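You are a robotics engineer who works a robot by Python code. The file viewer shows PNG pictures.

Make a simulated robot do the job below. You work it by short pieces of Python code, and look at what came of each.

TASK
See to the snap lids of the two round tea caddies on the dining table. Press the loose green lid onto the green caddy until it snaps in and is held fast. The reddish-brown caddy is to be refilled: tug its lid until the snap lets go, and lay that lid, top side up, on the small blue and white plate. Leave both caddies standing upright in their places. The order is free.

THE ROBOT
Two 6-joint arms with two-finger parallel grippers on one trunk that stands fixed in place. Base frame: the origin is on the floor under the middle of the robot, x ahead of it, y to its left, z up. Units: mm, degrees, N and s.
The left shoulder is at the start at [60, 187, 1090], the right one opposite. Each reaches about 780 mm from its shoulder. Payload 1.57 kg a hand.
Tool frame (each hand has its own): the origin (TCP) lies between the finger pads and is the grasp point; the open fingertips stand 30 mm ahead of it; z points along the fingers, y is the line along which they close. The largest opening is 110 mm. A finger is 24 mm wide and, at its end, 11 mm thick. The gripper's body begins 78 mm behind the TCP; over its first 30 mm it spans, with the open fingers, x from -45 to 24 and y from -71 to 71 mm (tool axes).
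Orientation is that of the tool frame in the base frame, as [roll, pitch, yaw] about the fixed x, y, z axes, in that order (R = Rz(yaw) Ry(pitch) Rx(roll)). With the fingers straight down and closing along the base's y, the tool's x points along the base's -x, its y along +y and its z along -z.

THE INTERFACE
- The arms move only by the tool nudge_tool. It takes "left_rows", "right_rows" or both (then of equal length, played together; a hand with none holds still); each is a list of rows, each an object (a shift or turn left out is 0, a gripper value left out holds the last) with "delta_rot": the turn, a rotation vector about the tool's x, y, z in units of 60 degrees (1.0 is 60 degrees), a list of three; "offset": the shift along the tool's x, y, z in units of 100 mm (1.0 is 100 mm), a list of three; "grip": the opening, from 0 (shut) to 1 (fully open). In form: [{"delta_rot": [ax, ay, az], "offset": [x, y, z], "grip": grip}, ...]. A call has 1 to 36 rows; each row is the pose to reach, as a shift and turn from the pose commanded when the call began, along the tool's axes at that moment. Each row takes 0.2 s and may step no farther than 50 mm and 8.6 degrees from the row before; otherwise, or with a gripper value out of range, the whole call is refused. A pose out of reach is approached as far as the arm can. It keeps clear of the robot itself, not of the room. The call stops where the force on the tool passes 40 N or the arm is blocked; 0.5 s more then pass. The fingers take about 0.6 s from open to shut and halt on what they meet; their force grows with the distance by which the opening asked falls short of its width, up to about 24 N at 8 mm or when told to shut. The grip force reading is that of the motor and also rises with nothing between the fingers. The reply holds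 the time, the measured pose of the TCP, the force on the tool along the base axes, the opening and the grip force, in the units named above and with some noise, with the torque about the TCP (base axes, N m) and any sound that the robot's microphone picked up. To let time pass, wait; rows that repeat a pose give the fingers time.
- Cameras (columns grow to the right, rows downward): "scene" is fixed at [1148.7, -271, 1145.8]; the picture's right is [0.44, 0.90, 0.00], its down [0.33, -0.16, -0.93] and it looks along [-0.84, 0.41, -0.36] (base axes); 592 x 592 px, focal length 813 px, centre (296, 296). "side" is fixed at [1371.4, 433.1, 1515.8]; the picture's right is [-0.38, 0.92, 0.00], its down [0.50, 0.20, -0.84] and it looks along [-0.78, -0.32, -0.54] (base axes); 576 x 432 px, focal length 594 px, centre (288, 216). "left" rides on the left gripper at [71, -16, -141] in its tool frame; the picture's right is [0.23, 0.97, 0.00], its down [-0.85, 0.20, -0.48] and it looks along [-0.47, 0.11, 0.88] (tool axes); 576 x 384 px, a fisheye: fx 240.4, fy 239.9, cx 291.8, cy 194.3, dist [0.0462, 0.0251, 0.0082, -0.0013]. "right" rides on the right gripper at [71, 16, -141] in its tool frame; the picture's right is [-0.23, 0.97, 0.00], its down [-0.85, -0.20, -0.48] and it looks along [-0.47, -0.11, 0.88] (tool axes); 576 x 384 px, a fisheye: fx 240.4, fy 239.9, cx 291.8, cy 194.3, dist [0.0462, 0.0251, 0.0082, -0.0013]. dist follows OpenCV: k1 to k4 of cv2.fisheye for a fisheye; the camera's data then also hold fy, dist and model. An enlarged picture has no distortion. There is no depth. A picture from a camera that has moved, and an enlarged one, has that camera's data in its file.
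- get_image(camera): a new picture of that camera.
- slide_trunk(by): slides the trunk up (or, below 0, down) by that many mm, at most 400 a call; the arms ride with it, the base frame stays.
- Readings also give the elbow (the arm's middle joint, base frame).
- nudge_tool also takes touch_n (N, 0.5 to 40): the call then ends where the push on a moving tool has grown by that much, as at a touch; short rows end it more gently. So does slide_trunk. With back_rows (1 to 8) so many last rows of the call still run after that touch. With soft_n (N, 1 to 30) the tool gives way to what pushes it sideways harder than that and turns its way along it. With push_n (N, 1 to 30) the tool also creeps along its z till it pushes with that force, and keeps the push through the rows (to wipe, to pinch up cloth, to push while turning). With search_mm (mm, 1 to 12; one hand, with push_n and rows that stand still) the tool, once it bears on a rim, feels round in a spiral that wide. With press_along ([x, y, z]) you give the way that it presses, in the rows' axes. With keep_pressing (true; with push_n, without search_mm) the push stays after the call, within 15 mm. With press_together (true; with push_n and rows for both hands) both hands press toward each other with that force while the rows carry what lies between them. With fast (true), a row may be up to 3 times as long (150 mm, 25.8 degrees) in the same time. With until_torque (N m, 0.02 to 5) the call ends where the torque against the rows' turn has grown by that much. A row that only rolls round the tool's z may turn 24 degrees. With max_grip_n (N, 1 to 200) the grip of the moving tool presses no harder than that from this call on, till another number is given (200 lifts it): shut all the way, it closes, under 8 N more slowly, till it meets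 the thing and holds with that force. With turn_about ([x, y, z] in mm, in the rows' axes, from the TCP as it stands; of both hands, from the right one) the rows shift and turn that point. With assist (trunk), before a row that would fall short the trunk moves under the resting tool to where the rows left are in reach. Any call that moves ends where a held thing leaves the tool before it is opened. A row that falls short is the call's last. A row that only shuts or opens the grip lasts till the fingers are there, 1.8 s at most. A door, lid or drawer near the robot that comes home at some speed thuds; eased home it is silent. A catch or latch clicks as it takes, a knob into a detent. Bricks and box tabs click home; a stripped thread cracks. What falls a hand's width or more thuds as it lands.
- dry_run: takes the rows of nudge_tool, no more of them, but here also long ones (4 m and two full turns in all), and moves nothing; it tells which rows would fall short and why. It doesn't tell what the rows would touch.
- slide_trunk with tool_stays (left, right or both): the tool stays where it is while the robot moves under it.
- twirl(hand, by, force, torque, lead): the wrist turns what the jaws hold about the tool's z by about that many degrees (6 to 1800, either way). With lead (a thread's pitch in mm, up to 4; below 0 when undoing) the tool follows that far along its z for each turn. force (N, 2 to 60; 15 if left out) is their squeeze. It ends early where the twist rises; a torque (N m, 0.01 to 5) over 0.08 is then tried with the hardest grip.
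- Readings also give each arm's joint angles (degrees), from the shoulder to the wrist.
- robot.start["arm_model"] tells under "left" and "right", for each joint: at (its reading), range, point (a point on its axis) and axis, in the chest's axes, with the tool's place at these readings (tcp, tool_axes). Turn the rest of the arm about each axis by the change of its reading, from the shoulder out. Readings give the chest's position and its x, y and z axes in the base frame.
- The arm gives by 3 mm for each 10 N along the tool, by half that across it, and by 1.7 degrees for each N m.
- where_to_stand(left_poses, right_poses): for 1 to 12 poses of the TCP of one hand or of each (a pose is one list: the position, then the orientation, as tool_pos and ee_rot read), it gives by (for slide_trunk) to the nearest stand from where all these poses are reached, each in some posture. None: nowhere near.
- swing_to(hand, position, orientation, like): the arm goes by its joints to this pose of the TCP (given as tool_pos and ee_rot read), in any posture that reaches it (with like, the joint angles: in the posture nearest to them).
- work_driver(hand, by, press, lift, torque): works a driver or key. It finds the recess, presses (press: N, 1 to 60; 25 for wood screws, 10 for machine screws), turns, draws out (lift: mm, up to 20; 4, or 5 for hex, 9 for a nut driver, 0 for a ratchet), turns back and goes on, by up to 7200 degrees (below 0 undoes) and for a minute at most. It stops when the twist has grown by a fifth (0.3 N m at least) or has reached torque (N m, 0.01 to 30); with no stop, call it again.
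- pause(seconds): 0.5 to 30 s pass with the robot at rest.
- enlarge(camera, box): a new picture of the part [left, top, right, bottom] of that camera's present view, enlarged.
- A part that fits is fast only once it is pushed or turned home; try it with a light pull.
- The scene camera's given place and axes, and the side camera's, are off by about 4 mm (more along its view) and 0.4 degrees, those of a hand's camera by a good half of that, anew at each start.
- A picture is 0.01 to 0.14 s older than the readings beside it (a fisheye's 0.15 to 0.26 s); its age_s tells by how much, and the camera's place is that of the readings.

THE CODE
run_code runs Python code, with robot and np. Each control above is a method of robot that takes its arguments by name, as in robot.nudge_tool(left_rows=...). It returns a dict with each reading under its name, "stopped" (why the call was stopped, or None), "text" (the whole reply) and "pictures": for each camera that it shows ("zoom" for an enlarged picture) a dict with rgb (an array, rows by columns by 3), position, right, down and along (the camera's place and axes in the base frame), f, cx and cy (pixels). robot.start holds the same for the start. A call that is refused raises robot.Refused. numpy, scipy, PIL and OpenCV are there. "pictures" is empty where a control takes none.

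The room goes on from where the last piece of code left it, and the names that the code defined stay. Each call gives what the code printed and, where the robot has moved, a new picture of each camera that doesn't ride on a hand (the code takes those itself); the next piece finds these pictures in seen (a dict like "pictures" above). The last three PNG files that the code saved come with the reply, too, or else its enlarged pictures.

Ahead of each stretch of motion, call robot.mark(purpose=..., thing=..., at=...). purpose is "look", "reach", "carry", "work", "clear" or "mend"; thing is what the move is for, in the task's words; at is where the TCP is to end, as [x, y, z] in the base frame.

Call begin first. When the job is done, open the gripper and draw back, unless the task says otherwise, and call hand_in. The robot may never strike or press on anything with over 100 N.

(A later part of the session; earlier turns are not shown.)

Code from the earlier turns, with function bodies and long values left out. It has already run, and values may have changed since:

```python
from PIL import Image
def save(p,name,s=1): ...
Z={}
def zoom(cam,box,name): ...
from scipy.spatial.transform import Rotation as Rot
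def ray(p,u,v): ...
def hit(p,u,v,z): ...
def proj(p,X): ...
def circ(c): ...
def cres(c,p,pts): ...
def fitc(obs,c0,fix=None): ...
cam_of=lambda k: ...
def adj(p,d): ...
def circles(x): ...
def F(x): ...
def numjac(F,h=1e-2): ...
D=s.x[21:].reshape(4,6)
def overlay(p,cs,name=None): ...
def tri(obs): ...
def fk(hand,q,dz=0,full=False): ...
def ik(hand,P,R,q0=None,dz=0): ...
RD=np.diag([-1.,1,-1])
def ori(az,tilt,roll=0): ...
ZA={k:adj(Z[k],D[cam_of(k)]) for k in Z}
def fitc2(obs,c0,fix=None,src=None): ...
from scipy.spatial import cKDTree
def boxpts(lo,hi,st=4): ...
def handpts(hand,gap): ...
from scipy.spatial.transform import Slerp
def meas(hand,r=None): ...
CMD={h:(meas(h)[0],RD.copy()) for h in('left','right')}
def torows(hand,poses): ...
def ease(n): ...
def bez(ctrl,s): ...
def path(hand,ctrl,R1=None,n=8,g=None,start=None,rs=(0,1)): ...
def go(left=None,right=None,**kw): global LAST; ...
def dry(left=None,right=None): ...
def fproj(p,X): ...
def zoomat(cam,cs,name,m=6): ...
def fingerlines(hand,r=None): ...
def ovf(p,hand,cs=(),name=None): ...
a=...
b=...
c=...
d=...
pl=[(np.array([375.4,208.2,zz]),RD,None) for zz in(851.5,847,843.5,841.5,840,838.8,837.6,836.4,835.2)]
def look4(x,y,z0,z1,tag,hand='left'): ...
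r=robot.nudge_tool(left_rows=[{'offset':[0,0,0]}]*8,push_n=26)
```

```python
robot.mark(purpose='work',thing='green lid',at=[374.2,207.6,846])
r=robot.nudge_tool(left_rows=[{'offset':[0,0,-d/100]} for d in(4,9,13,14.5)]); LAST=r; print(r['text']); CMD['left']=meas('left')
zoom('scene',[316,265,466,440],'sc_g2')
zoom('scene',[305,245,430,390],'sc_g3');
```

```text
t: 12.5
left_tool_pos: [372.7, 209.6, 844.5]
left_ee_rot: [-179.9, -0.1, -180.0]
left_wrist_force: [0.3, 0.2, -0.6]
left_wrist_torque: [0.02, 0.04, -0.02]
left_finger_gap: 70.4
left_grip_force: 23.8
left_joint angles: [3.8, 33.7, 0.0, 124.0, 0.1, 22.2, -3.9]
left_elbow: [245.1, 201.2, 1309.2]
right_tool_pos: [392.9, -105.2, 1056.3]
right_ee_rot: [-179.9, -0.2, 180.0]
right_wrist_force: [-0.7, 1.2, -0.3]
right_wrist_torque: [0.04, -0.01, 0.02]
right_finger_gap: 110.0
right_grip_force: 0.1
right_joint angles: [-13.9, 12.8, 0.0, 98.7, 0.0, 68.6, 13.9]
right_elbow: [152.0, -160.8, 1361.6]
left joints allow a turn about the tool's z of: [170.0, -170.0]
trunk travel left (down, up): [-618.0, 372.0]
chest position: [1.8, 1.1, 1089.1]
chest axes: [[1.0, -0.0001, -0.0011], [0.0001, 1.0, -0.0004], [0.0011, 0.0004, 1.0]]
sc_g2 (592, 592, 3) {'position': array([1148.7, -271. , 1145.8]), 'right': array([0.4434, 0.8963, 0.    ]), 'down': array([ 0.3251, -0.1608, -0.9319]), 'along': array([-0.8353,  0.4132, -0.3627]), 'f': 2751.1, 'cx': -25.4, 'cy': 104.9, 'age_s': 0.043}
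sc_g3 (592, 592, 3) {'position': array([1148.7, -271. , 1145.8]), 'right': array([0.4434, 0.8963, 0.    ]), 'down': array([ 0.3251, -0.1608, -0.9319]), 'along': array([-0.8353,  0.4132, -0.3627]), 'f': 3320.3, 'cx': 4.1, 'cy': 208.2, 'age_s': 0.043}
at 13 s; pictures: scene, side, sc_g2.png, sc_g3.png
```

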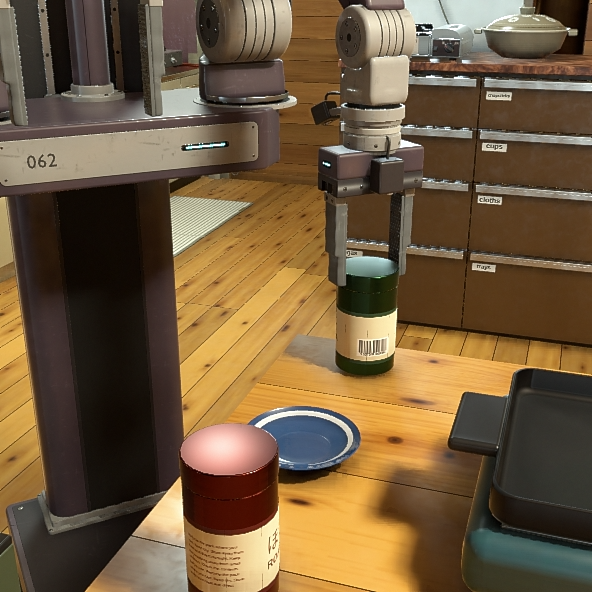

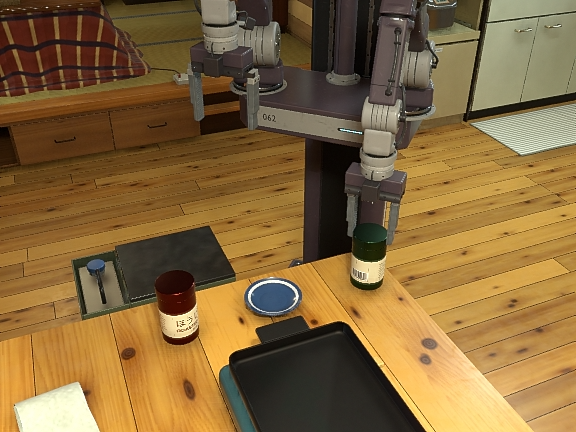

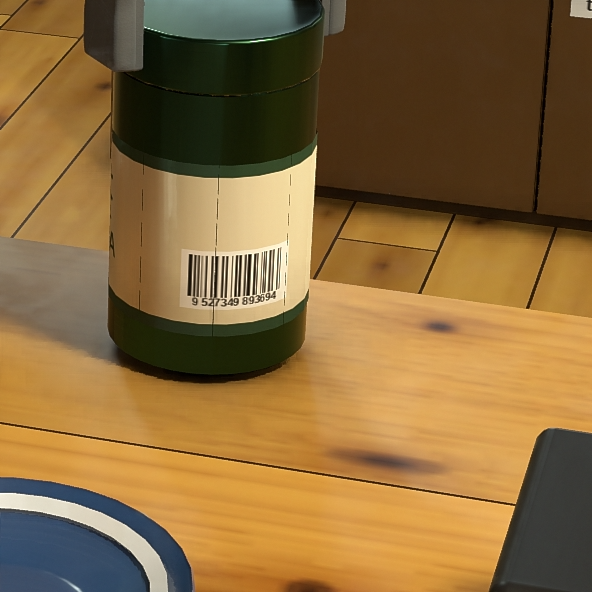

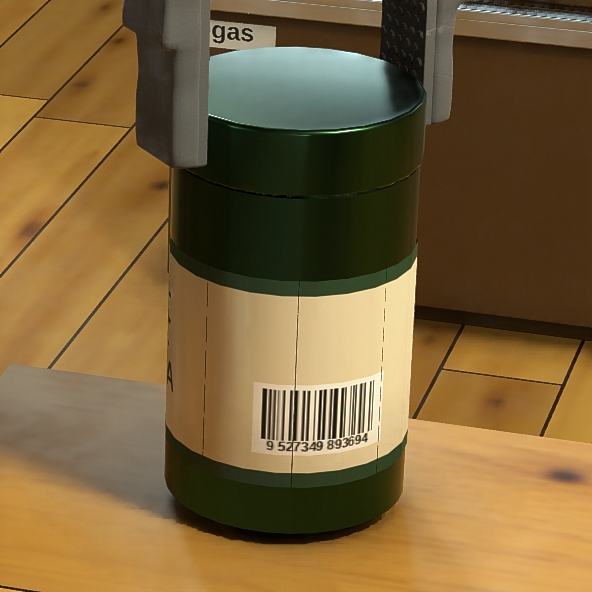

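```python
robot.mark(purpose='carry',thing='green caddy',at=[372.7,209.6,839.3])
r=robot.nudge_tool(left_rows=[{'offset':[0,0,d/100]} for d in(2.5,4.5,5.6)]+[{'offset':[0,0,.056],'grip':94/110}]); LAST=r; print(r['text']); CMD['left']=meas('left')
# plan both hands' ways to the reddish-brown caddy
RC=np.array([662.3,-82.5])
AZR=np.degrees(np.arctan2(RC[1]+187.3,RC[0]-60.5)); AZL=np.degrees(np.arctan2(RC[1]-187.5,RC[0]-60.5)); print(AZR,AZL)
RR=ori(AZR,63); RL=ori(AZL,32)
PRg=np.r_[RC,746]-RR[:,2]*14
fw=lambda az:np.array([np.cos(np.radians(az)),np.sin(np.radians(az)),0])
# lid hand: lowest finger corner (tool x=+12,z=30) 8 mm over the seam and 5 mm short of the axis
PLg=np.r_[RC,806.3+8]-5*fw(AZL)-RL@np.array([12,0,30])
print(PRg,PLg, ik('right',PRg,RR,[-10,78,0,86,0,-44,0]), ik('left',PLg,RL,[-24,70,0,50,0,20,0]))
PRp=PRg-fw(AZR)*70+[0,0,22]; PLp=PLg-fw(AZL)*25+[0,0,45]
pr=path('right',[[430,-124,960],PRp-RR[:,2]*60,PRp],RR,n=16,g=104)
pl=path('left',[[372.7,209.6,960],[480,110,950],PLp-RL[:,2]*50,PLp],RL,n=16,g=94,rs=(0.12,1))
for h,pp in(('right',pr),('left',pl)):
    q=np.array(LAST[h+'_joint angles'])
    for P,R,g in pp:
        q,e=ik(h,P,R,q); print(h,np.round(P),np.round(q),round(e,1))
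dry(left=pl,right=pr);
```

```text
t: 13.6
left_tool_pos: [375.0, 206.1, 839.1]
left_ee_rot: [-179.8, -0.1, -180.0]
left_wrist_force: [-0.6, -0.1, 0.4]
left_wrist_torque: [-0.01, 0.0, 0.0]
left_finger_gap: 94.3
left_grip_force: 0.0
left_joint angles: [3.7, 34.9, 0.0, 123.6, 0.1, 21.5, -3.9]
left_elbow: [252.4, 197.3, 1305.4]
right_tool_pos: [393.0, -105.2, 1056.0]
right_ee_rot: [-179.9, -0.2, 180.0]
right_wrist_force: [0.2, -0.8, 0.1]
right_wrist_torque: [-0.03, -0.02, -0.04]
right_finger_gap: 110.0
right_grip_force: 0.2
right_joint angles: [-13.9, 12.8, 0.0, 98.8, 0.0, 68.5, 13.9]
right_elbow: [152.0, -160.8, 1361.6]
left joints allow a turn about the tool's z of: [170.0, -170.0]
trunk travel left (down, up): [-618.0, 372.0]
chest position: [1.9, 1.1, 1089.2]
chest axes: [[1.0, 0.0, -0.0013], [0.0, 1.0, -0.0003], [0.0013, 0.0003, 1.0]]
9.878663799834053 -24.163581676305043
[650.0108585  -84.64008313 752.355867  ] [652.51836809 -78.11143135 846.10047406] (array([-9.89280345e+00,  8.18117191e+01,  0.00000000e+00,  8.39489613e+01,
       -6.22868068e-03, -4.87609261e+01,  5.58300622e-03]), 3.3486317648786716e-13) (array([-2.41683894e+01,  7.29325511e+01,  0.00000000e+00,  4.54606024e+01,
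       -2.86492647e-03,  2.96077850e+01,  4.83057424e-03]), 2.886850114486007e-13)
right [ 395. -106. 1050.] [-14.  12.   0. 101.  -0.  65.  14.] 0.0
right [ 400. -108. 1039.] [-14.  12.   0. 104.  -1.  60.  13.] 0.0
right [ 407. -110. 1023.] [-13.  12.   0. 108.  -1.  53.  13.] 0.0
right [ 417. -112. 1002.] [-13.  13.   0. 113.  -2.  43.  13.] 0.0
right [ 429. -113.  977.] [-13.  15.   0. 118.  -3.  32.  13.] 0.0
right [ 445. -113.  949.] [-12.  18.   0. 122.  -6.  19.  15.] 0.0
right [ 462. -113.  920.] [-12.  24.   0. 126. -26.   5.  33.] 0.0
right [ 481. -111.  889.] [-12.  31.   0. 127.  13. -10.  -7.] 0.0
right [ 500. -109.  861.] [-11.  39.   0. 127.   6. -23.   0.] 0.0
right [ 519. -107.  836.] [-11.  47.   0. 125.   3. -35.   1.] 0.0
right [ 536. -104.  815.] [-11.  55.   0. 121.   2. -44.   1.] 0.0
right [ 550. -102.  799.] [-11.  61.   0. 118.   2. -51.   1.] 0.0
right [ 562. -100.  788.] [-10.  66.   0. 114.   1. -55.   1.] 2.3
right [571. -98. 781.] [-10.  68.   0. 110.   1. -55.   0.] 9.6
right [577. -97. 776.] [-10.  70.   0. 107.   0. -55.   0.] 14.8
right [581. -97. 774.] [-10.  71.   0. 106.  -0. -55.   0.] 18.0
left [375. 206. 850.] [  4.  33.   0. 123.   0.  23.  -4.] 0.0
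left [377. 205. 865.] [  3.  31.   0. 123.   0.  27.  -4.] 0.0
left [381. 200. 883.] [  2.  28.   0. 121.   0.  31.  -3.] 0.0
left [391. 191. 902.] [  1.  26.   0. 120.   1.  33.  -3.] 0.0
left [407. 175. 917.] [ -1.  24.   0. 118.   2.  33.  -4.] 0.0
left [429. 152. 929.] [ -4.  24.   0. 115.   3.  34.  -3.] 0.0
left [456. 123. 936.] [ -8.  26.   0. 109.   3.  34.  -2.] 0.0
left [487.  88. 938.] [-12.  30.   0. 103.   2.  33.   0.] 0.0
left [520.  52. 936.] [-16.  35.   0.  94.   1.  33.   2.] 0.0
left [550.  17. 931.] [-19.  41.   0.  86.   0.  33.   4.] 0.0
left [577. -14. 924.] [-21.  47.   0.  77.  -0.  33.   4.] 0.0
left [597. -37. 916.] [-23.  52.   0.  70.  -1.  32.   4.] 0.0
left [612. -53. 908.] [-24.  56.   0.  65.  -1.  31.   3.] 0.0
left [622. -62. 901.] [-24.  58.   0.  63.  -1.  29.   2.] 0.0
left [627. -66. 895.] [-24.  60.   0.  62.  -0.  27.   1.] 0.0
left [630. -68. 891.] [-24.  60.   0.  62.  -0.  26.   0.] 0.0
right hand would fall short: row 8, 9, 10, 11, 12, 13, 14, 15, 16 (row 8: the arm can't take that pose from this posture; short by 31.0 mm and 5.0 degrees; the last pose is in reach with the trunk moved by -150.0 mm; with assist the robot looks for a place from which the rows are in reach)
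at 14 s; pictures: scene, side
```

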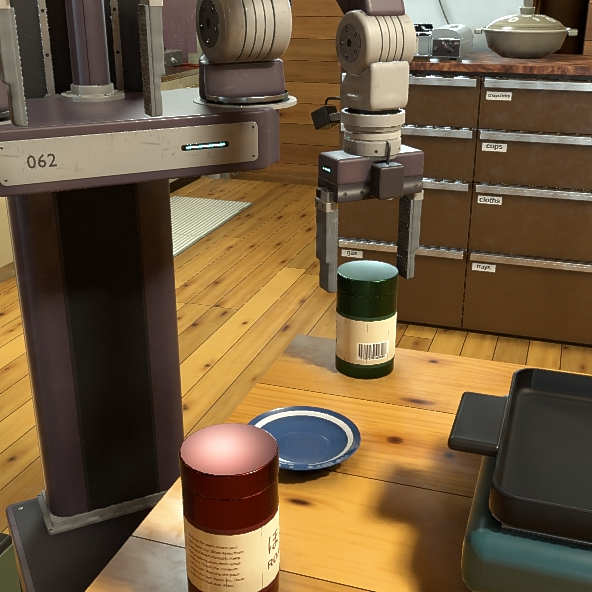

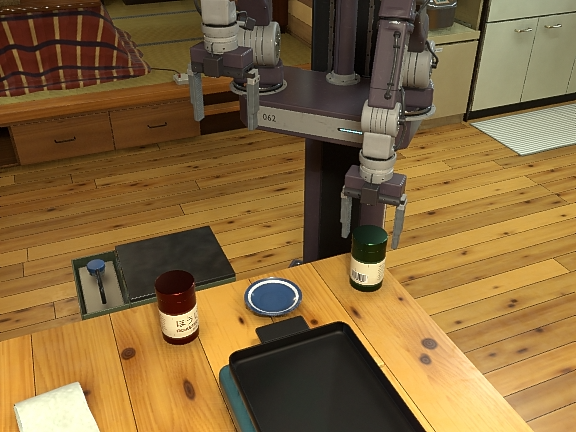

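```python
RR=ori(AZR,62); PRg=np.r_[RC,745]-RR[:,2]*14
RRp=ori(AZR,56); PRp=PRg-fw(AZR)*52+[0,0,28]
qg,_=ik('right',PRg,RR,[-10,78,0,86,0,-44,0]); qp,_=ik('right',PRp,RRp,qg); print(np.round(qg),np.round(qp))
q0=np.array(LAST['right_joint angles']); e0=CMD['right'][0]-fk('right',q0)[0]
S0=np.array([60.5,-187.3])
pr=[]
for s in ease(16):
    P=bez([CMD['right'][0],[450,-105,960],PRp-fw(AZR)*50+[0,0,45],PRp],s)
    az=np.degrees(np.arctan2(*(P[:2]-S0)[::-1]))
    pr.append((P,ori(az,56*s,13.9*(1-s)),104))
q=q0
for P,R,g in pr:
    q,e=ik('right',P,R,q); print(np.round(P),np.round(q),round(e,1))
dry(left=pl,right=pr)
pr2=path('right',[PRg-fw(AZR)*20+[0,0,5],PRg],RR,n=5,start=pr[-1][:2])
pl2=path('left',[PLg+[0,0,20]-fw(AZL)*8,PLg],RL,n=5,start=pl[-1][:2])
pl3=path('left',[PLg+[0,0,35]],RL,n=3,start=pl2[-1][:2])
dry(left=pl+pl2+pl3,right=pr+pr2+[pr2[-1]]*3);
for a,b in zip(pl+pl2,pr+pr2):
    WL=handpts('left',94)@a[1].T+a[0]; WR=handpts('right',104)@b[1].T+b[0]
    dc=lambda W,c,top:np.hypot(np.maximum(np.hypot(*(W[:,:2]-c).T)-36,0),np.maximum(W[:,2]-top,0)).min()
    print(round(cKDTree(WR).query(WL)[0].min()),round(dc(WL,[375,206.5],826)),round(dc(WL,RC,826)),round(dc(WR,RC,826)),round(WR[:,2].min()),round(WL[:,2].min()))
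```

```text
[-10.  81.   0.  84.  -0. -47.   0.] [-10.  69.   0. 103.  -0. -49.   0.]
[ 396. -105. 1050.] [-14.  13.   0. 100.  -0.  65.  14.] 0.0
[ 403. -105. 1039.] [-13.  13.   0. 103.  -0.  61.  13.] 0.0
[ 413. -105. 1024.] [-13.  14.   0. 106.  -0.  54.  12.] 0.0
[ 425. -105. 1004.] [-13.  15.   0. 109.  -0.  46.  12.] 0.0
[ 441. -105.  981.] [-12.  17.   0. 113.   0.  36.  10.] 0.0
[ 459. -104.  955.] [-12.  21.   0. 116.   0.  25.   9.] 0.0
[ 478. -103.  927.] [-11.  26.   0. 118.   0.  13.   8.] 0.0
[ 499. -103.  899.] [-11.  32.   0. 119.   0.   2.   7.] 0.0
[ 519. -101.  872.] [-11.  38.   0. 118.  -0. -10.   6.] 0.0
[ 538. -100.  848.] [-10.  45.   0. 117.  -0. -20.   5.] 0.0
[555. -99. 827.] [-10.  52.   0. 114.  -0. -28.   3.] 0.0
[569. -97. 810.] [-10.  57.   0. 111.  -0. -35.   2.] 0.0
[581. -96. 798.] [-10.  62.   0. 109.  -0. -40.   2.] 0.0
[590. -95. 789.] [-10.  65.   0. 106.  -0. -44.   1.] 0.0
[595. -94. 783.] [-10.  68.   0. 104.  -0. -47.   0.] 0.0
[599. -94. 780.] [-10.  69.   0. 103.  -0. -49.   0.] 0.0
every row is in reach
every row is in reach
189 10 322 293 1019 820
185 13 321 281 1008 835
177 28 316 263 991 853
167 45 305 241 970 871
151 59 286 215 946 885
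127 72 259 186 919 896
97 92 225 155 891 902
62 125 186 124 863 904
29 166 146 97 837 902
21 209 113 74 814 897
21 228 88 58 794 890
31 234 72 46 779 883
38 238 59 37 768 875
37 239 49 31 760 868
38 237 43 27 755 863
39 235 39 25 753 859
37 235 33 22 748 853
32 235 22 17 739 842
27 234 13 16 732 829
22 233 11 16 727 819
20 232 11 16 724 814
at 14 s; pictures: scene, side
```

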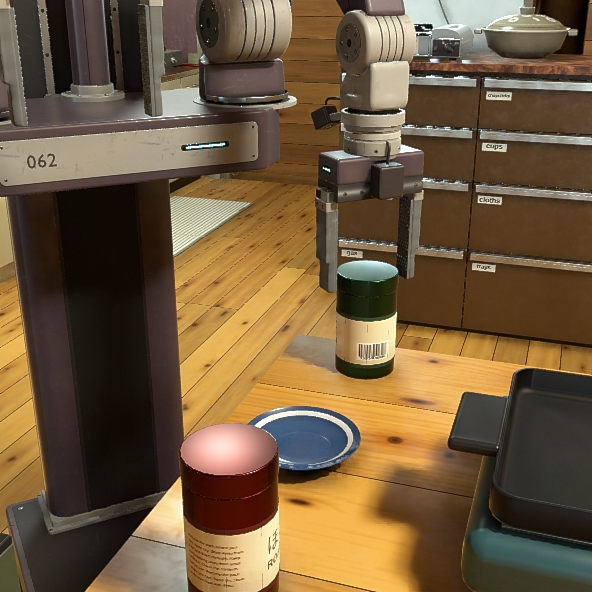

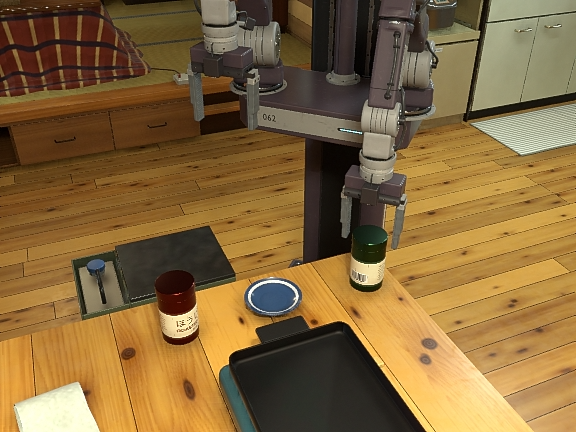

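```python
N=18
t=np.arange(1,N+1)/N; E=lambda t:0.25*t+0.75*(0.5-0.5*np.cos(np.pi*t))
sr=E(t+0.3*t*(1-t)); sl_=E(t-0.2*t*(1-t))
pr=[];pl=[]
for s in sr:
    P=bez([CMD['right'][0],[450,-105,960],PRp-fw(AZR)*50+[0,0,45],PRp],s)
    az=np.degrees(np.arctan2(*(P[:2]-S0)[::-1])); pr.append((P,ori(az,56*s,13.9*(1-s)),104))
slp=Slerp([0,1],Rot.from_matrix([CMD['left'][1],RL]))
for s in sl_:
    pl.append((bez([CMD['left'][0],[375,206,970],[480,120,950],PLp-RL[:,2]*50,PLp],s),slp(float(np.clip((s-.1)/.9,0,1))).as_matrix(),94))
cl=[round(cKDTree(handpts('right',104)@b[1].T+b[0]).query(handpts('left',94)@a[1].T+a[0])[0].min()) for a,b in zip(pl,pr)]
print(cl,[round(max(np.linalg.norm(p[i+1][0]-p[i][0]) for i in range(N-1))) for p in(pl,pr)])
d=dry(left=pl,right=pr)
if 'every row is in reach' in d['text'] and min(cl)>30:
    robot.mark(purpose='reach',thing='reddish-brown caddy and its lid',at=np.round(PRg).tolist())
    r=go(left=pl,right=pr)
    RT=[RC[0],RC[1],825.5,36.2]; RS=[RC[0],RC[1],806,36.2]; RB=[RC[0],RC[1],700.5,35.9]
    zoomat('left',[RT,RS,[RC[0],RC[1],850,55]],'l_r2'); zoomat('right',[RS,RB,[RC[0]-30,RC[1],760,60]],'r_r2')
    Image.fromarray(np.hstack([ovf(ZA['l_r2'],'left',[RT,RS]),ovf(ZA['r_r2'],'right',[RS,RB])])).save('o1.png')
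    Image.fromarray(np.hstack([Z['l_r2']['rgb'],Z['r_r2']['rgb']])).save('o2.png')
    zoom('side',[90,130,330,360],'si_b')
```

```text
[189, 186, 180, 176, 170, 162, 146, 124, 98, 66, 38, 21, 22, 30, 38, 40, 39, 39] [45, 33]
every row is in reach
at 14 s; pictures: scene, side
```

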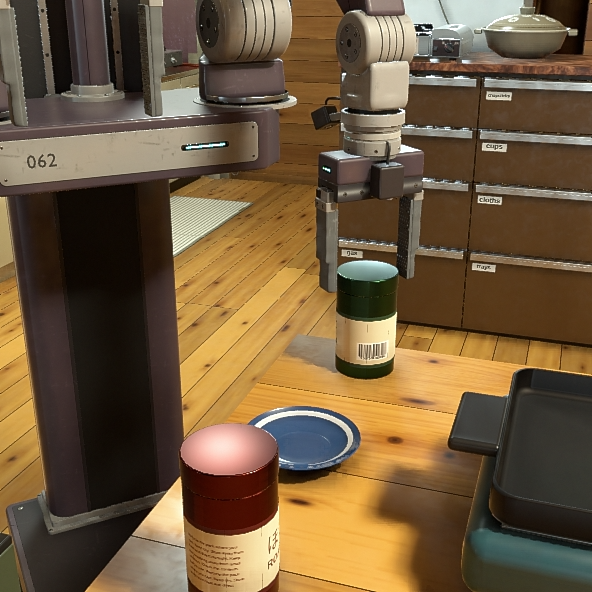

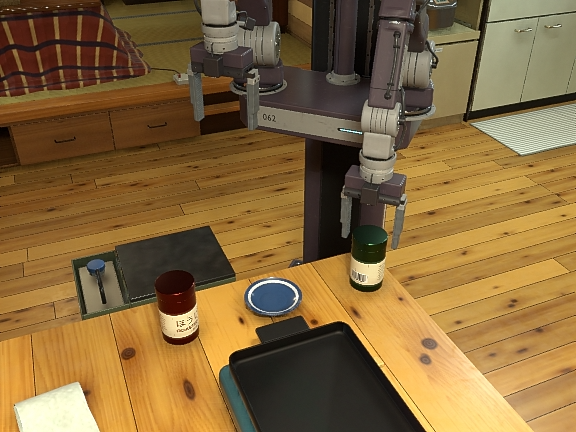

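```python
pl=[]
for s in sl_:
    pl.append((bez([CMD['left'][0],[375,206,970],[560,160,950],[622,-15,935],PLp],s),slp(float(np.clip((s-.1)/.9,0,1))).as_matrix(),94))
cl=[round(cKDTree(handpts('right',104)@b[1].T+b[0]).query(handpts('left',94)@a[1].T+a[0])[0].min()) for a,b in zip(pl,pr)]
cg=[round(dc(handpts('left',94)@a[1].T+a[0],[375,206.5],826)) for a in pl]
st=[round(max(np.linalg.norm(p[i+1][0]-p[i][0]) for i in range(N-1))) for p in(pl,pr)]
print(cl,cg,st)
d=dry(left=pl,right=pr)
if 'every row is in reach' in d['text'] and min(cl)>30 and min(cg)>8 and max(st)<50:
    robot.mark(purpose='reach',thing='reddish-brown caddy and its lid',at=np.round(PRg).tolist())
    r=go(left=pl,right=pr)
    RT=[RC[0],RC[1],825.5,36.2]; RS=[RC[0],RC[1],806,36.2]; RB=[RC[0],RC[1],700.5,35.9]
    zoomat('left',[RT,RS,[RC[0],RC[1],850,55]],'l_r2'); zoomat('right',[RS,RB,[RC[0]-30,RC[1],760,60]],'r_r2')
    Image.fromarray(np.hstack([ovf(ZA['l_r2'],'left',[RT,RS]),ovf(ZA['r_r2'],'right',[RS,RB])])).save('o1.png')
    Image.fromarray(np.hstack([Z['l_r2']['rgb'],Z['r_r2']['rgb']])).save('o2.png')
    zoom('side',[90,130,330,360],'si_b')
```

```text
[189, 186, 181, 178, 174, 167, 154, 139, 116, 94, 71, 59, 57, 49, 49, 48, 43, 39] [10, 10, 18, 31, 45, 59, 74, 93, 118, 149, 183, 214, 219, 225, 231, 234, 235, 235] [42, 33]
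every row is in reach
t: 18.2
left_tool_pos: [628.8, -65.9, 891.1]
left_ee_rot: [179.6, 31.7, 155.6]
left_wrist_force: [0.0, 0.2, 0.3]
left_wrist_torque: [0.01, 0.01, 0.01]
left_finger_gap: 94.3
left_grip_force: 0.1
left_joint angles: [-24.2, 59.5, 0.0, 63.0, -1.1, 25.7, 0.8]
left_elbow: [300.3, 80.0, 1204.4]
right_tool_pos: [598.5, -94.1, 780.2]
right_ee_rot: [179.9, 55.9, -170.0]
right_wrist_force: [-0.6, 0.2, -0.2]
right_wrist_torque: [0.0, -0.01, 0.0]
right_finger_gap: 104.0
right_grip_force: 0.1
right_joint angles: [-9.8, 68.7, 0.0, 104.1, -0.3, -48.7, 0.0]
right_elbow: [333.7, -142.8, 1164.8]
left joints allow a turn about the tool's z of: [170.0, -170.0]
right joints allow a turn about the tool's z of: [170.0, -170.0]
trunk travel left (down, up): [-618.0, 372.0]
chest position: [2.6, -0.7, 1089.5]
chest axes: [[1.0, 0.0, -0.0022], [0.0, 1.0, 0.0004], [0.0022, -0.0004, 1.0]]
si_b (432, 576, 3) {'position': array([1371.4,  433.1, 1515.8]), 'right': array([-0.3808,  0.9247,  0.    ]), 'down': array([ 0.4968,  0.2046, -0.8434]), 'along': array([-0.7798, -0.3212, -0.5373]), 'f': 1114.7, 'cx': 434.5, 'cy': 161.5, 'age_s': 0.065}
at 18 s; pictures: scene, side, o1.png, o2.png, si_b.png
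```

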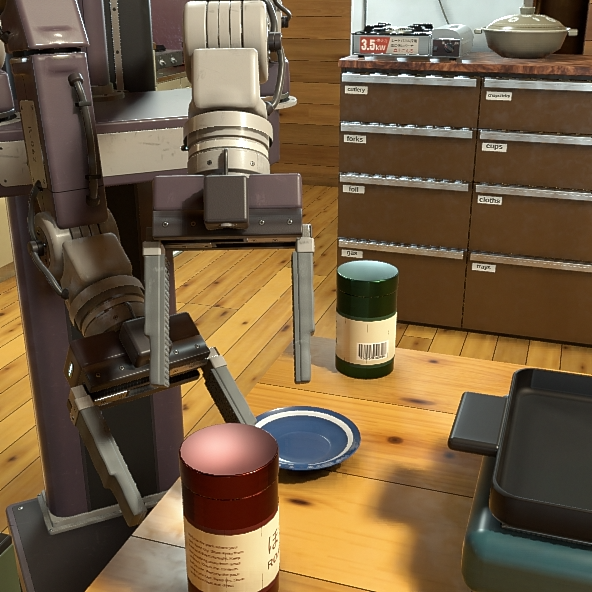

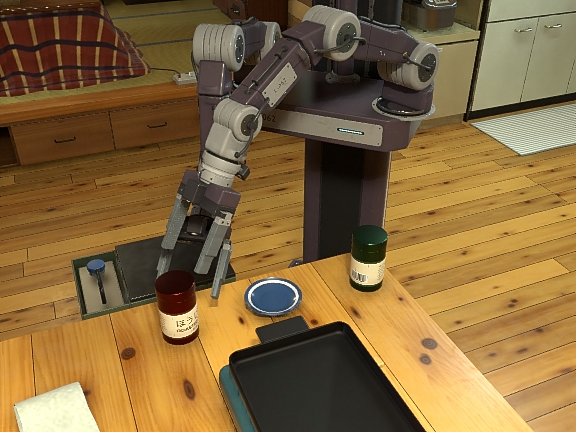

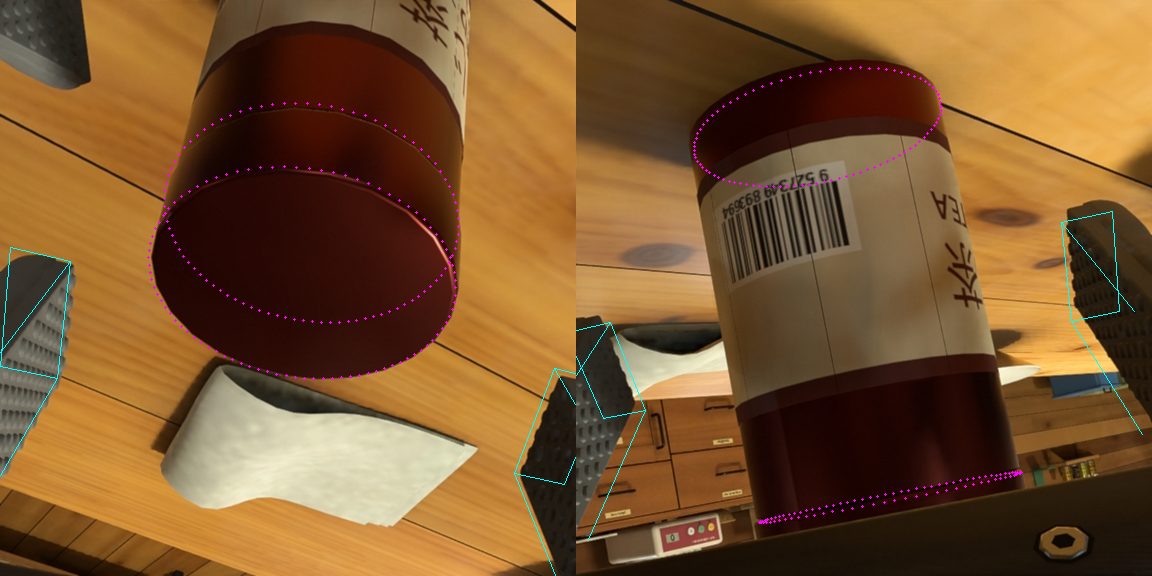

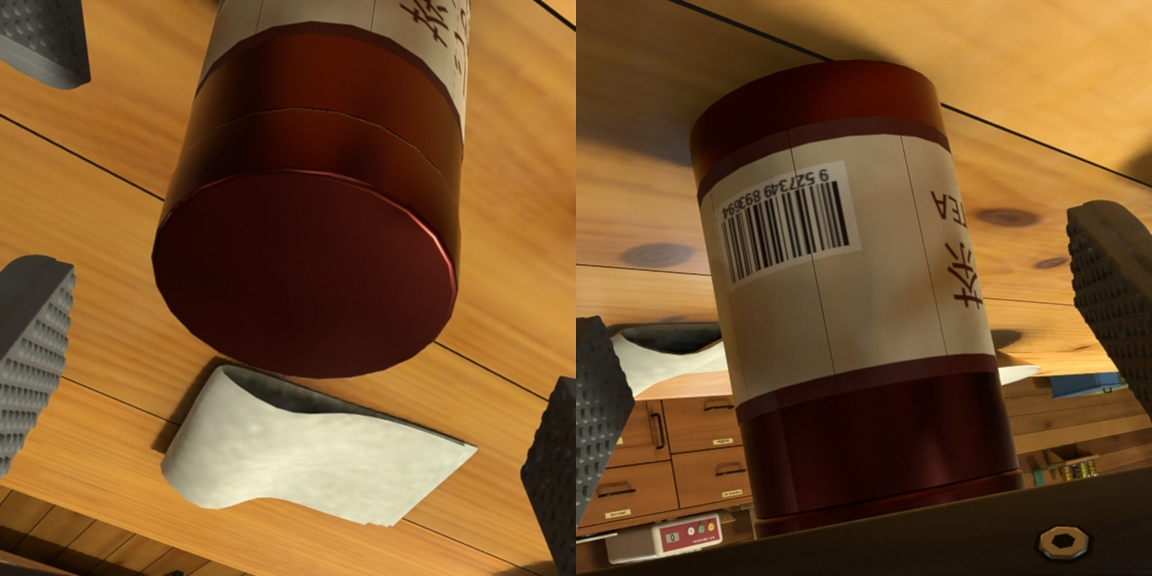

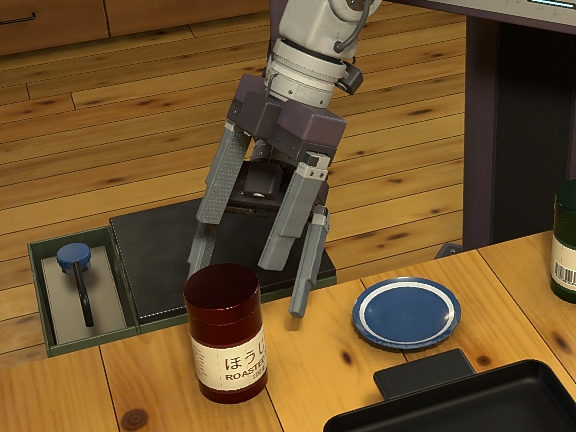

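```python
c=fitc2({'l_r2':[(152,258),(290,169),(458,287),(325,378),(200,343),(420,353),(185,195),(425,220)]},RT,fix={3:36.0})
PLg2=PLg+[1.2,-1.2,0]
pr2=path('right',[PRg-fw(AZR)*20+[0,0,5],PRg],RR,n=6,g=(104,90))
pl2=path('left',[PLg2+[0,0,20]-fw(AZL)*8,PLg2],RL,n=7,g=(94,86))
pr2.append((PRg,RR,0))
d=dry(left=pl2,right=pr2)
if 'every row is in reach' in d['text']:
    robot.mark(purpose='reach',thing='reddish-brown caddy and its lid',at=np.round(PRg).tolist())
    r=go(left=pl2,right=pr2)
    zoomat('left',[RT,RS,[RC[0],RC[1],820,55]],'l_r3'); zoomat('right',[RB,[RC[0],RC[1],760,50]],'r_r3')
    Image.fromarray(np.hstack([ovf(ZA['l_r3'],'left',[RT,RS]),ovf(ZA['r_r3'],'right',[RB])])).save('o1.png')
    zoom('scene',[120,372,340,592],'sc_b')
    zoom('side',[110,210,270,355],'si_b')
```

```text
[661.84 -81.72 826.4   36.  ] {'l_r2': 0.26}
every row is in reach
t: 20.2
left_tool_pos: [651.8, -78.4, 845.2]
left_ee_rot: [179.5, 31.8, 155.7]
left_wrist_force: [-0.1, 0.4, -0.4]
left_wrist_torque: [0.01, 0.02, 0.0]
left_finger_gap: 84.9
left_grip_force: 0.0
left_joint angles: [-24.3, 72.4, 0.0, 46.2, -1.1, 29.5, 0.9]
left_elbow: [316.8, 69.3, 1146.4]
right_tool_pos: [649.4, -85.7, 753.3]
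right_ee_rot: [179.8, 61.9, -170.1]
right_wrist_force: [-0.3, 0.0, 3.0]
right_wrist_torque: [0.02, 0.1, -0.04]
right_finger_gap: 71.2
right_grip_force: 24.5
right_joint angles: [-9.8, 80.6, 0.0, 84.9, -0.3, -47.4, 0.1]
right_elbow: [343.3, -137.4, 1103.1]
left joints allow a turn about the tool's z of: [170.0, -170.0]
right joints allow a turn about the tool's z of: [170.0, -170.0]
trunk travel left (down, up): [-618.0, 372.0]
chest position: [2.3, -0.8, 1089.5]
chest axes: [[1.0, 0.0, -0.0019], [0.0, 1.0, 0.0004], [0.0019, -0.0004, 1.0]]
sc_b (592, 592, 3) {'position': array([1148.7, -271. , 1145.8]), 'right': array([0.4434, 0.8963, 0.    ]), 'down': array([ 0.3251, -0.1608, -0.9319]), 'along': array([-0.8353,  0.4132, -0.3627]), 'f': 2188.4, 'cx': 473.6, 'cy': -204.5, 'age_s': 0.046}
si_b (432, 576, 3) {'position': array([1371.4,  433.1, 1515.8]), 'right': array([-0.3808,  0.9247,  0.    ]), 'down': array([ 0.4968,  0.2046, -0.8434]), 'along': array([-0.7798, -0.3212, -0.5373]), 'f': 1768.1, 'cx': 580.0, 'cy': 17.9, 'age_s': 0.074}
at 20 s; pictures: scene, side, o1.png, sc_b.png, si_b.png
```

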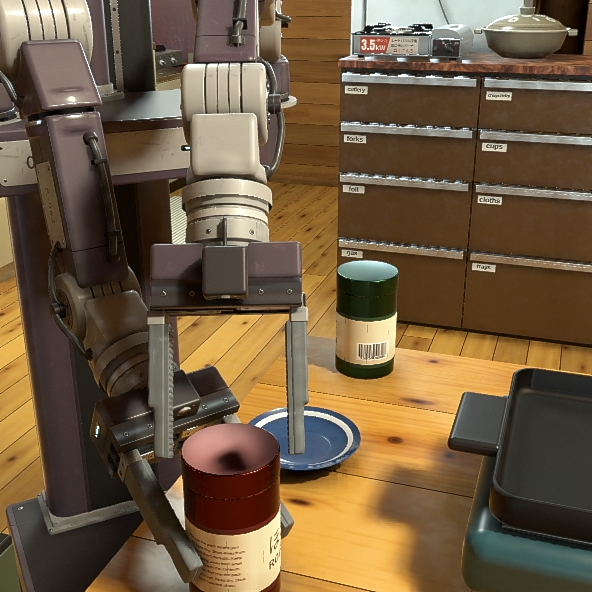

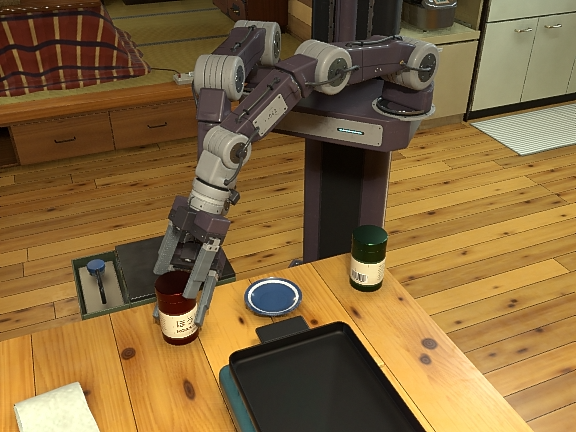

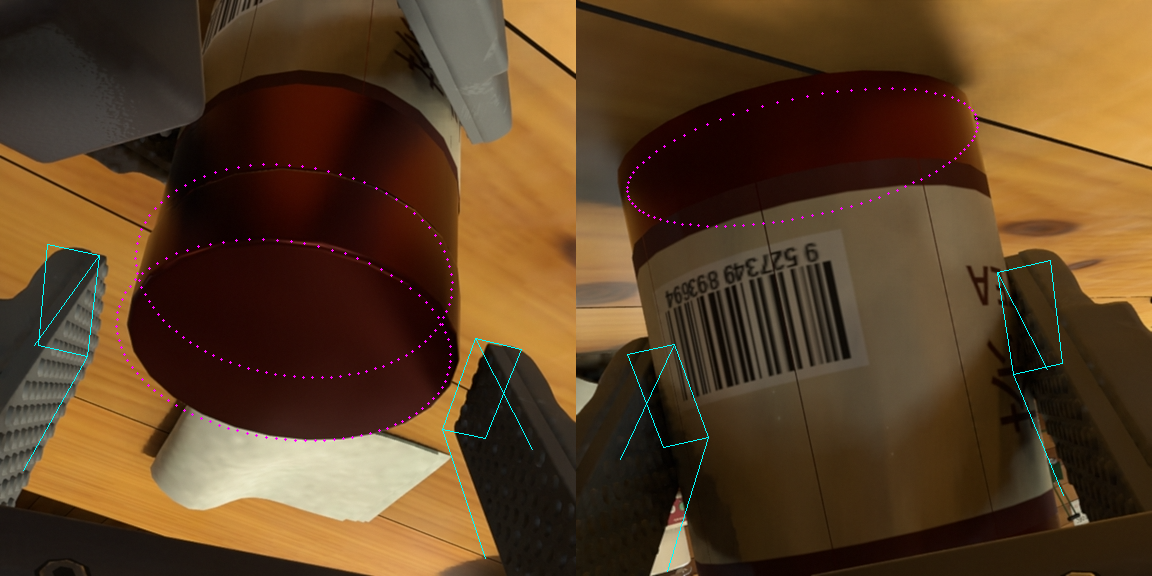

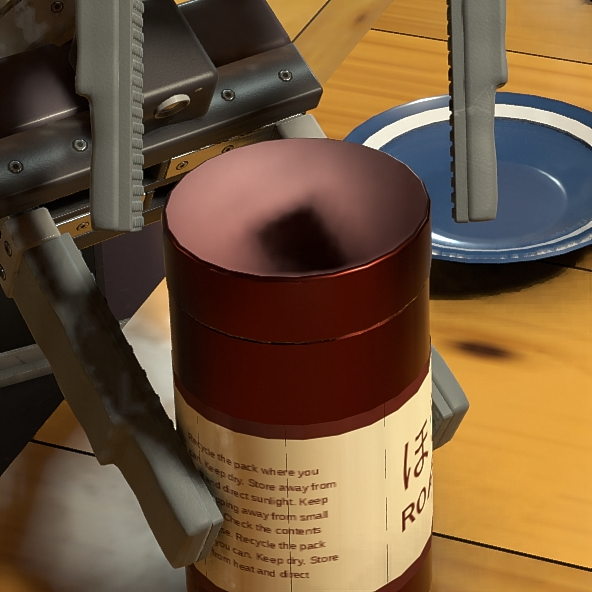

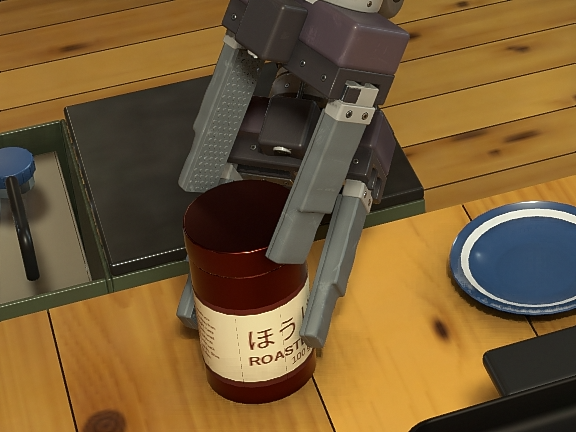

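```python
zoomat('side',[RS,[RC[0],RC[1],850,55]],'si_c'); zoomat('scene',[RS,[RC[0],RC[1],850,58]],'sc_c')
ZA['sc_b']=adj(Z['sc_b'],D[0]);ZA['si_b']=adj(Z['si_b'],D[1])
a=fitc2({'sc_b':[(163,210),(300,138),(431,205),(295,281),(210,263),(380,262)],'si_b':[(184,222),(250,180),(240,255)]},RT,fix={3:36.1})
c=fitc2({'l_r3':[(128,322),(280,240),(458,355),(315,439),(190,409),(430,405),(180,260),(400,277)]},RT,fix={3:36.0})
P,R=meas('left')
for cc in(a,c): print('lid top centre in tool',np.round(R.T@(cc[:3]-P),1),'low corner rel: fwd',round((P+R@[12,0,30]-cc[:3])@fw(AZL),1),'z',round((P+R@[12,0,30])[2]-cc[2],1))
ovf(ZA['si_c'],'left',[a],'o1.png');ovf(ZA['sc_c'],'left',[a],'o2.png');
```

```text
[661.68 -82.89 825.35  36.1 ] {'sc_b': 0.43, 'si_b': 0.35}
[664.01 -81.02 824.38  36.  ] {'l_r3': 0.24}
lid top centre in tool [ 1.2 -0.2 22.6] low corner rel: fwd -5.2 z -12.0
lid top centre in tool [ 0.6  2.4 24.2] low corner rel: fwd -6.6 z -11.0
at 20 s; pictures: sc_c.png, o1.png, o2.png
```

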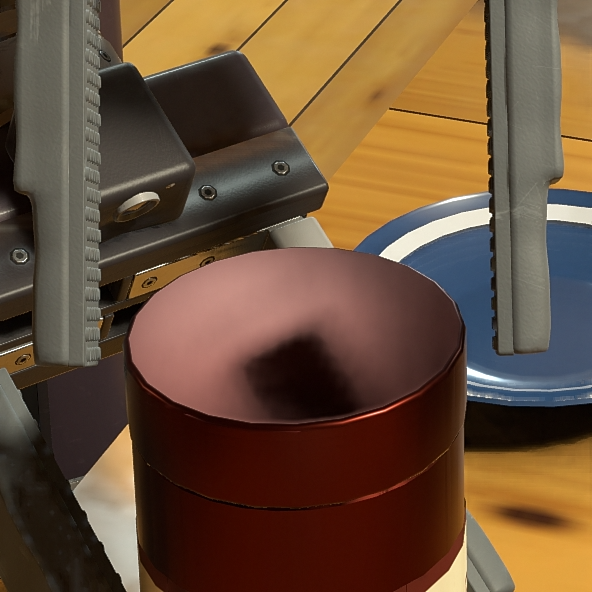

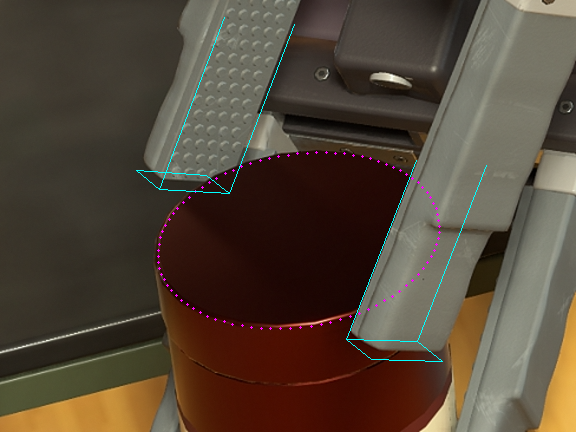

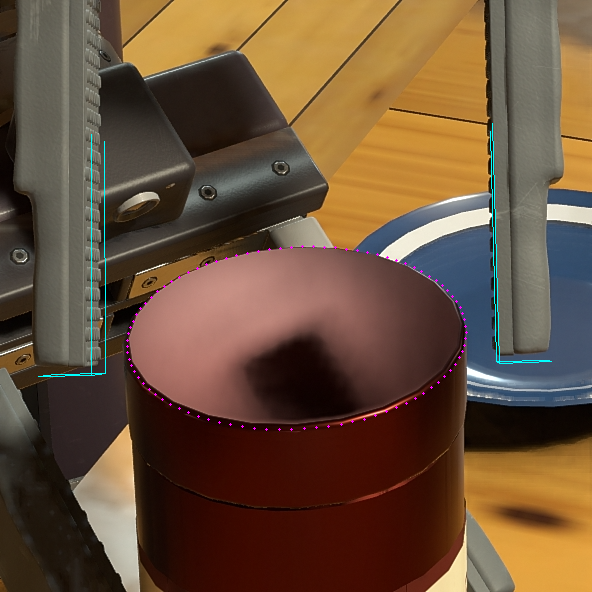

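```python
P1=CMD['left'][0]+2.5*fw(AZL)+[0,0,-2.2]+RL[:,1]*0.4
P2=CMD['right'][0]+[0,0,-1.3]
robot.mark(purpose='reach',thing='lid of the reddish-brown caddy',at=np.round(P1).tolist())
r=go(left=[(P1,RL,80),(P1,RL,0)],right=[(P2,RR,None),(P2,RR,None)])
zoomat('scene',[RS,[RC[0],RC[1],850,58]],'sc_c2');zoomat('side',[RB,[RC[0],RC[1],850,55]],'si_c2');
```

```text
t: 21.3
left_tool_pos: [654.2, -79.6, 843.7]
left_ee_rot: [179.5, 32.2, 155.6]
left_wrist_force: [1.1, 0.2, 1.8]
left_wrist_torque: [0.04, 0.04, 0.04]
left_finger_gap: 70.5
left_grip_force: 23.5
left_joint angles: [-24.3, 73.1, 0.0, 45.4, -1.0, 29.3, 0.9]
left_elbow: [319.4, 67.5, 1141.8]
right_tool_pos: [649.3, -85.7, 753.3]
right_ee_rot: [179.7, 61.9, -170.2]
right_wrist_force: [-1.1, -0.6, 5.2]
right_wrist_torque: [0.0, 0.04, 0.02]
right_finger_gap: 71.2
right_grip_force: 23.8
right_joint angles: [-9.8, 80.7, 0.0, 84.7, -0.3, -47.5, 0.2]
right_elbow: [344.5, -138.0, 1102.0]
left joints allow a turn about the tool's z of: [170.0, -170.0]
right joints allow a turn about the tool's z of: [170.0, -170.0]
trunk travel left (down, up): [-618.0, 372.0]
chest position: [2.4, 0.5, 1088.5]
chest axes: [[1.0, 0.0, -0.0014], [0.0, 1.0, 0.0004], [0.0014, -0.0004, 1.0]]
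at 21 s; pictures: scene, side, sc_c2.png, si_c2.png
```

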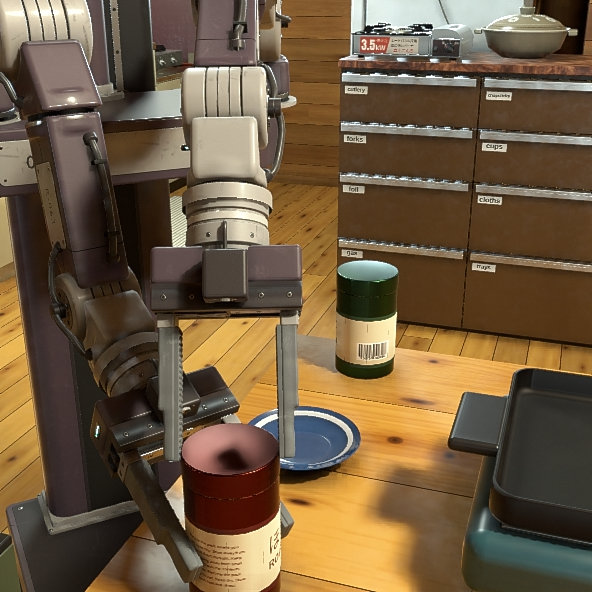

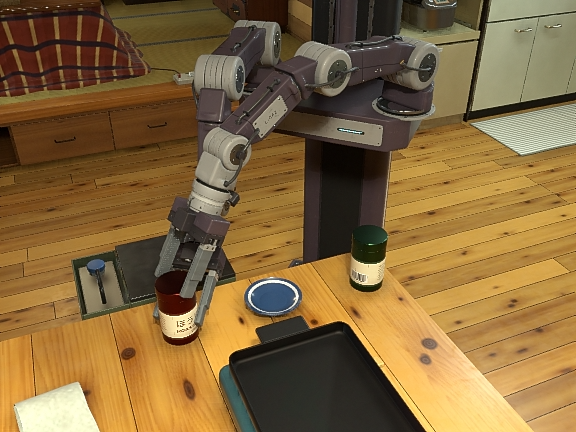

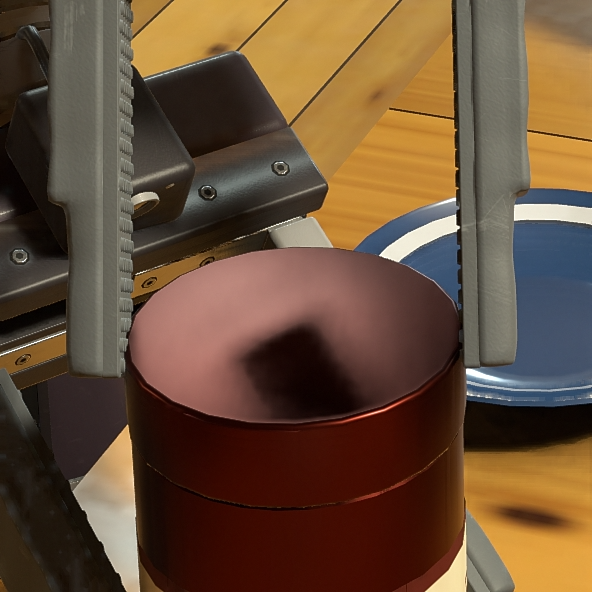

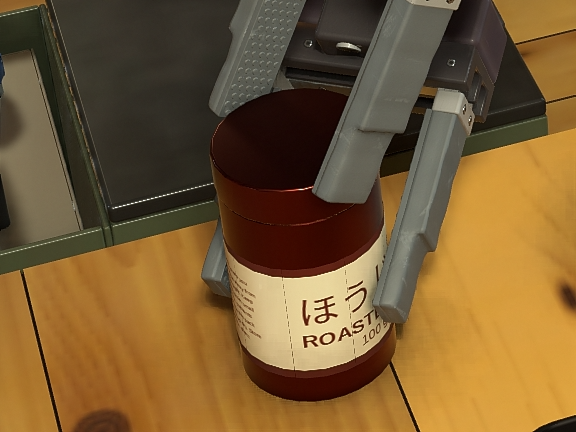

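```python
PL0=meas('left')[0].copy()
robot.mark(purpose='work',thing='lid of the reddish-brown caddy',at=np.round(P1+[0,0,22]).tolist())
ds=[2,4,6,8,10.5,13,16,19,22]
r=go(left=[(P1+[0,0,d],RL,None) for d in ds],right=[(P2+[0,0,-min(1.0,d*.25)],RR,None) for d in ds])
zoomat('scene',[RS,[RC[0],RC[1],865,58]],'sc_c3');zoomat('side',[RB,[RC[0],RC[1],865,55]],'si_c3');
zoomat('left',[RS,[RC[0],RC[1],845,50]],'l_r4');
```

```text
t: 23.4
left_tool_pos: [652.9, -77.1, 867.4]
left_ee_rot: [179.5, 32.2, 155.7]
left_wrist_force: [-0.1, 0.4, 1.3]
left_wrist_torque: [0.01, 0.0, -0.01]
left_finger_gap: 71.3
left_grip_force: 0.0
left_joint angles: [-24.2, 70.0, 0.0, 46.6, -0.9, 31.1, 0.7]
left_elbow: [314.0, 72.2, 1157.2]
right_tool_pos: [649.5, -85.5, 753.2]
right_ee_rot: [179.6, 62.0, -170.3]
right_wrist_force: [-1.7, -0.4, 6.3]
right_wrist_torque: [0.03, 0.17, 0.0]
right_finger_gap: 71.2
right_grip_force: 23.9
right_joint angles: [-9.8, 80.8, 0.0, 84.6, -0.3, -47.3, 0.2]
right_elbow: [340.9, -137.3, 1104.6]
left joints allow a turn about the tool's z of: [170.0, -170.0]
right joints allow a turn about the tool's z of: [170.0, -170.0]
trunk travel left (down, up): [-618.0, 372.0]
chest position: [2.1, 0.4, 1088.5]
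chest axes: [[1.0, 0.0, -0.0012], [0.0, 1.0, 0.0004], [0.0012, -0.0004, 1.0]]
heard: pop
at 24 s; pictures: scene, side, sc_c3.png, si_c3.png, l_r4.png
```

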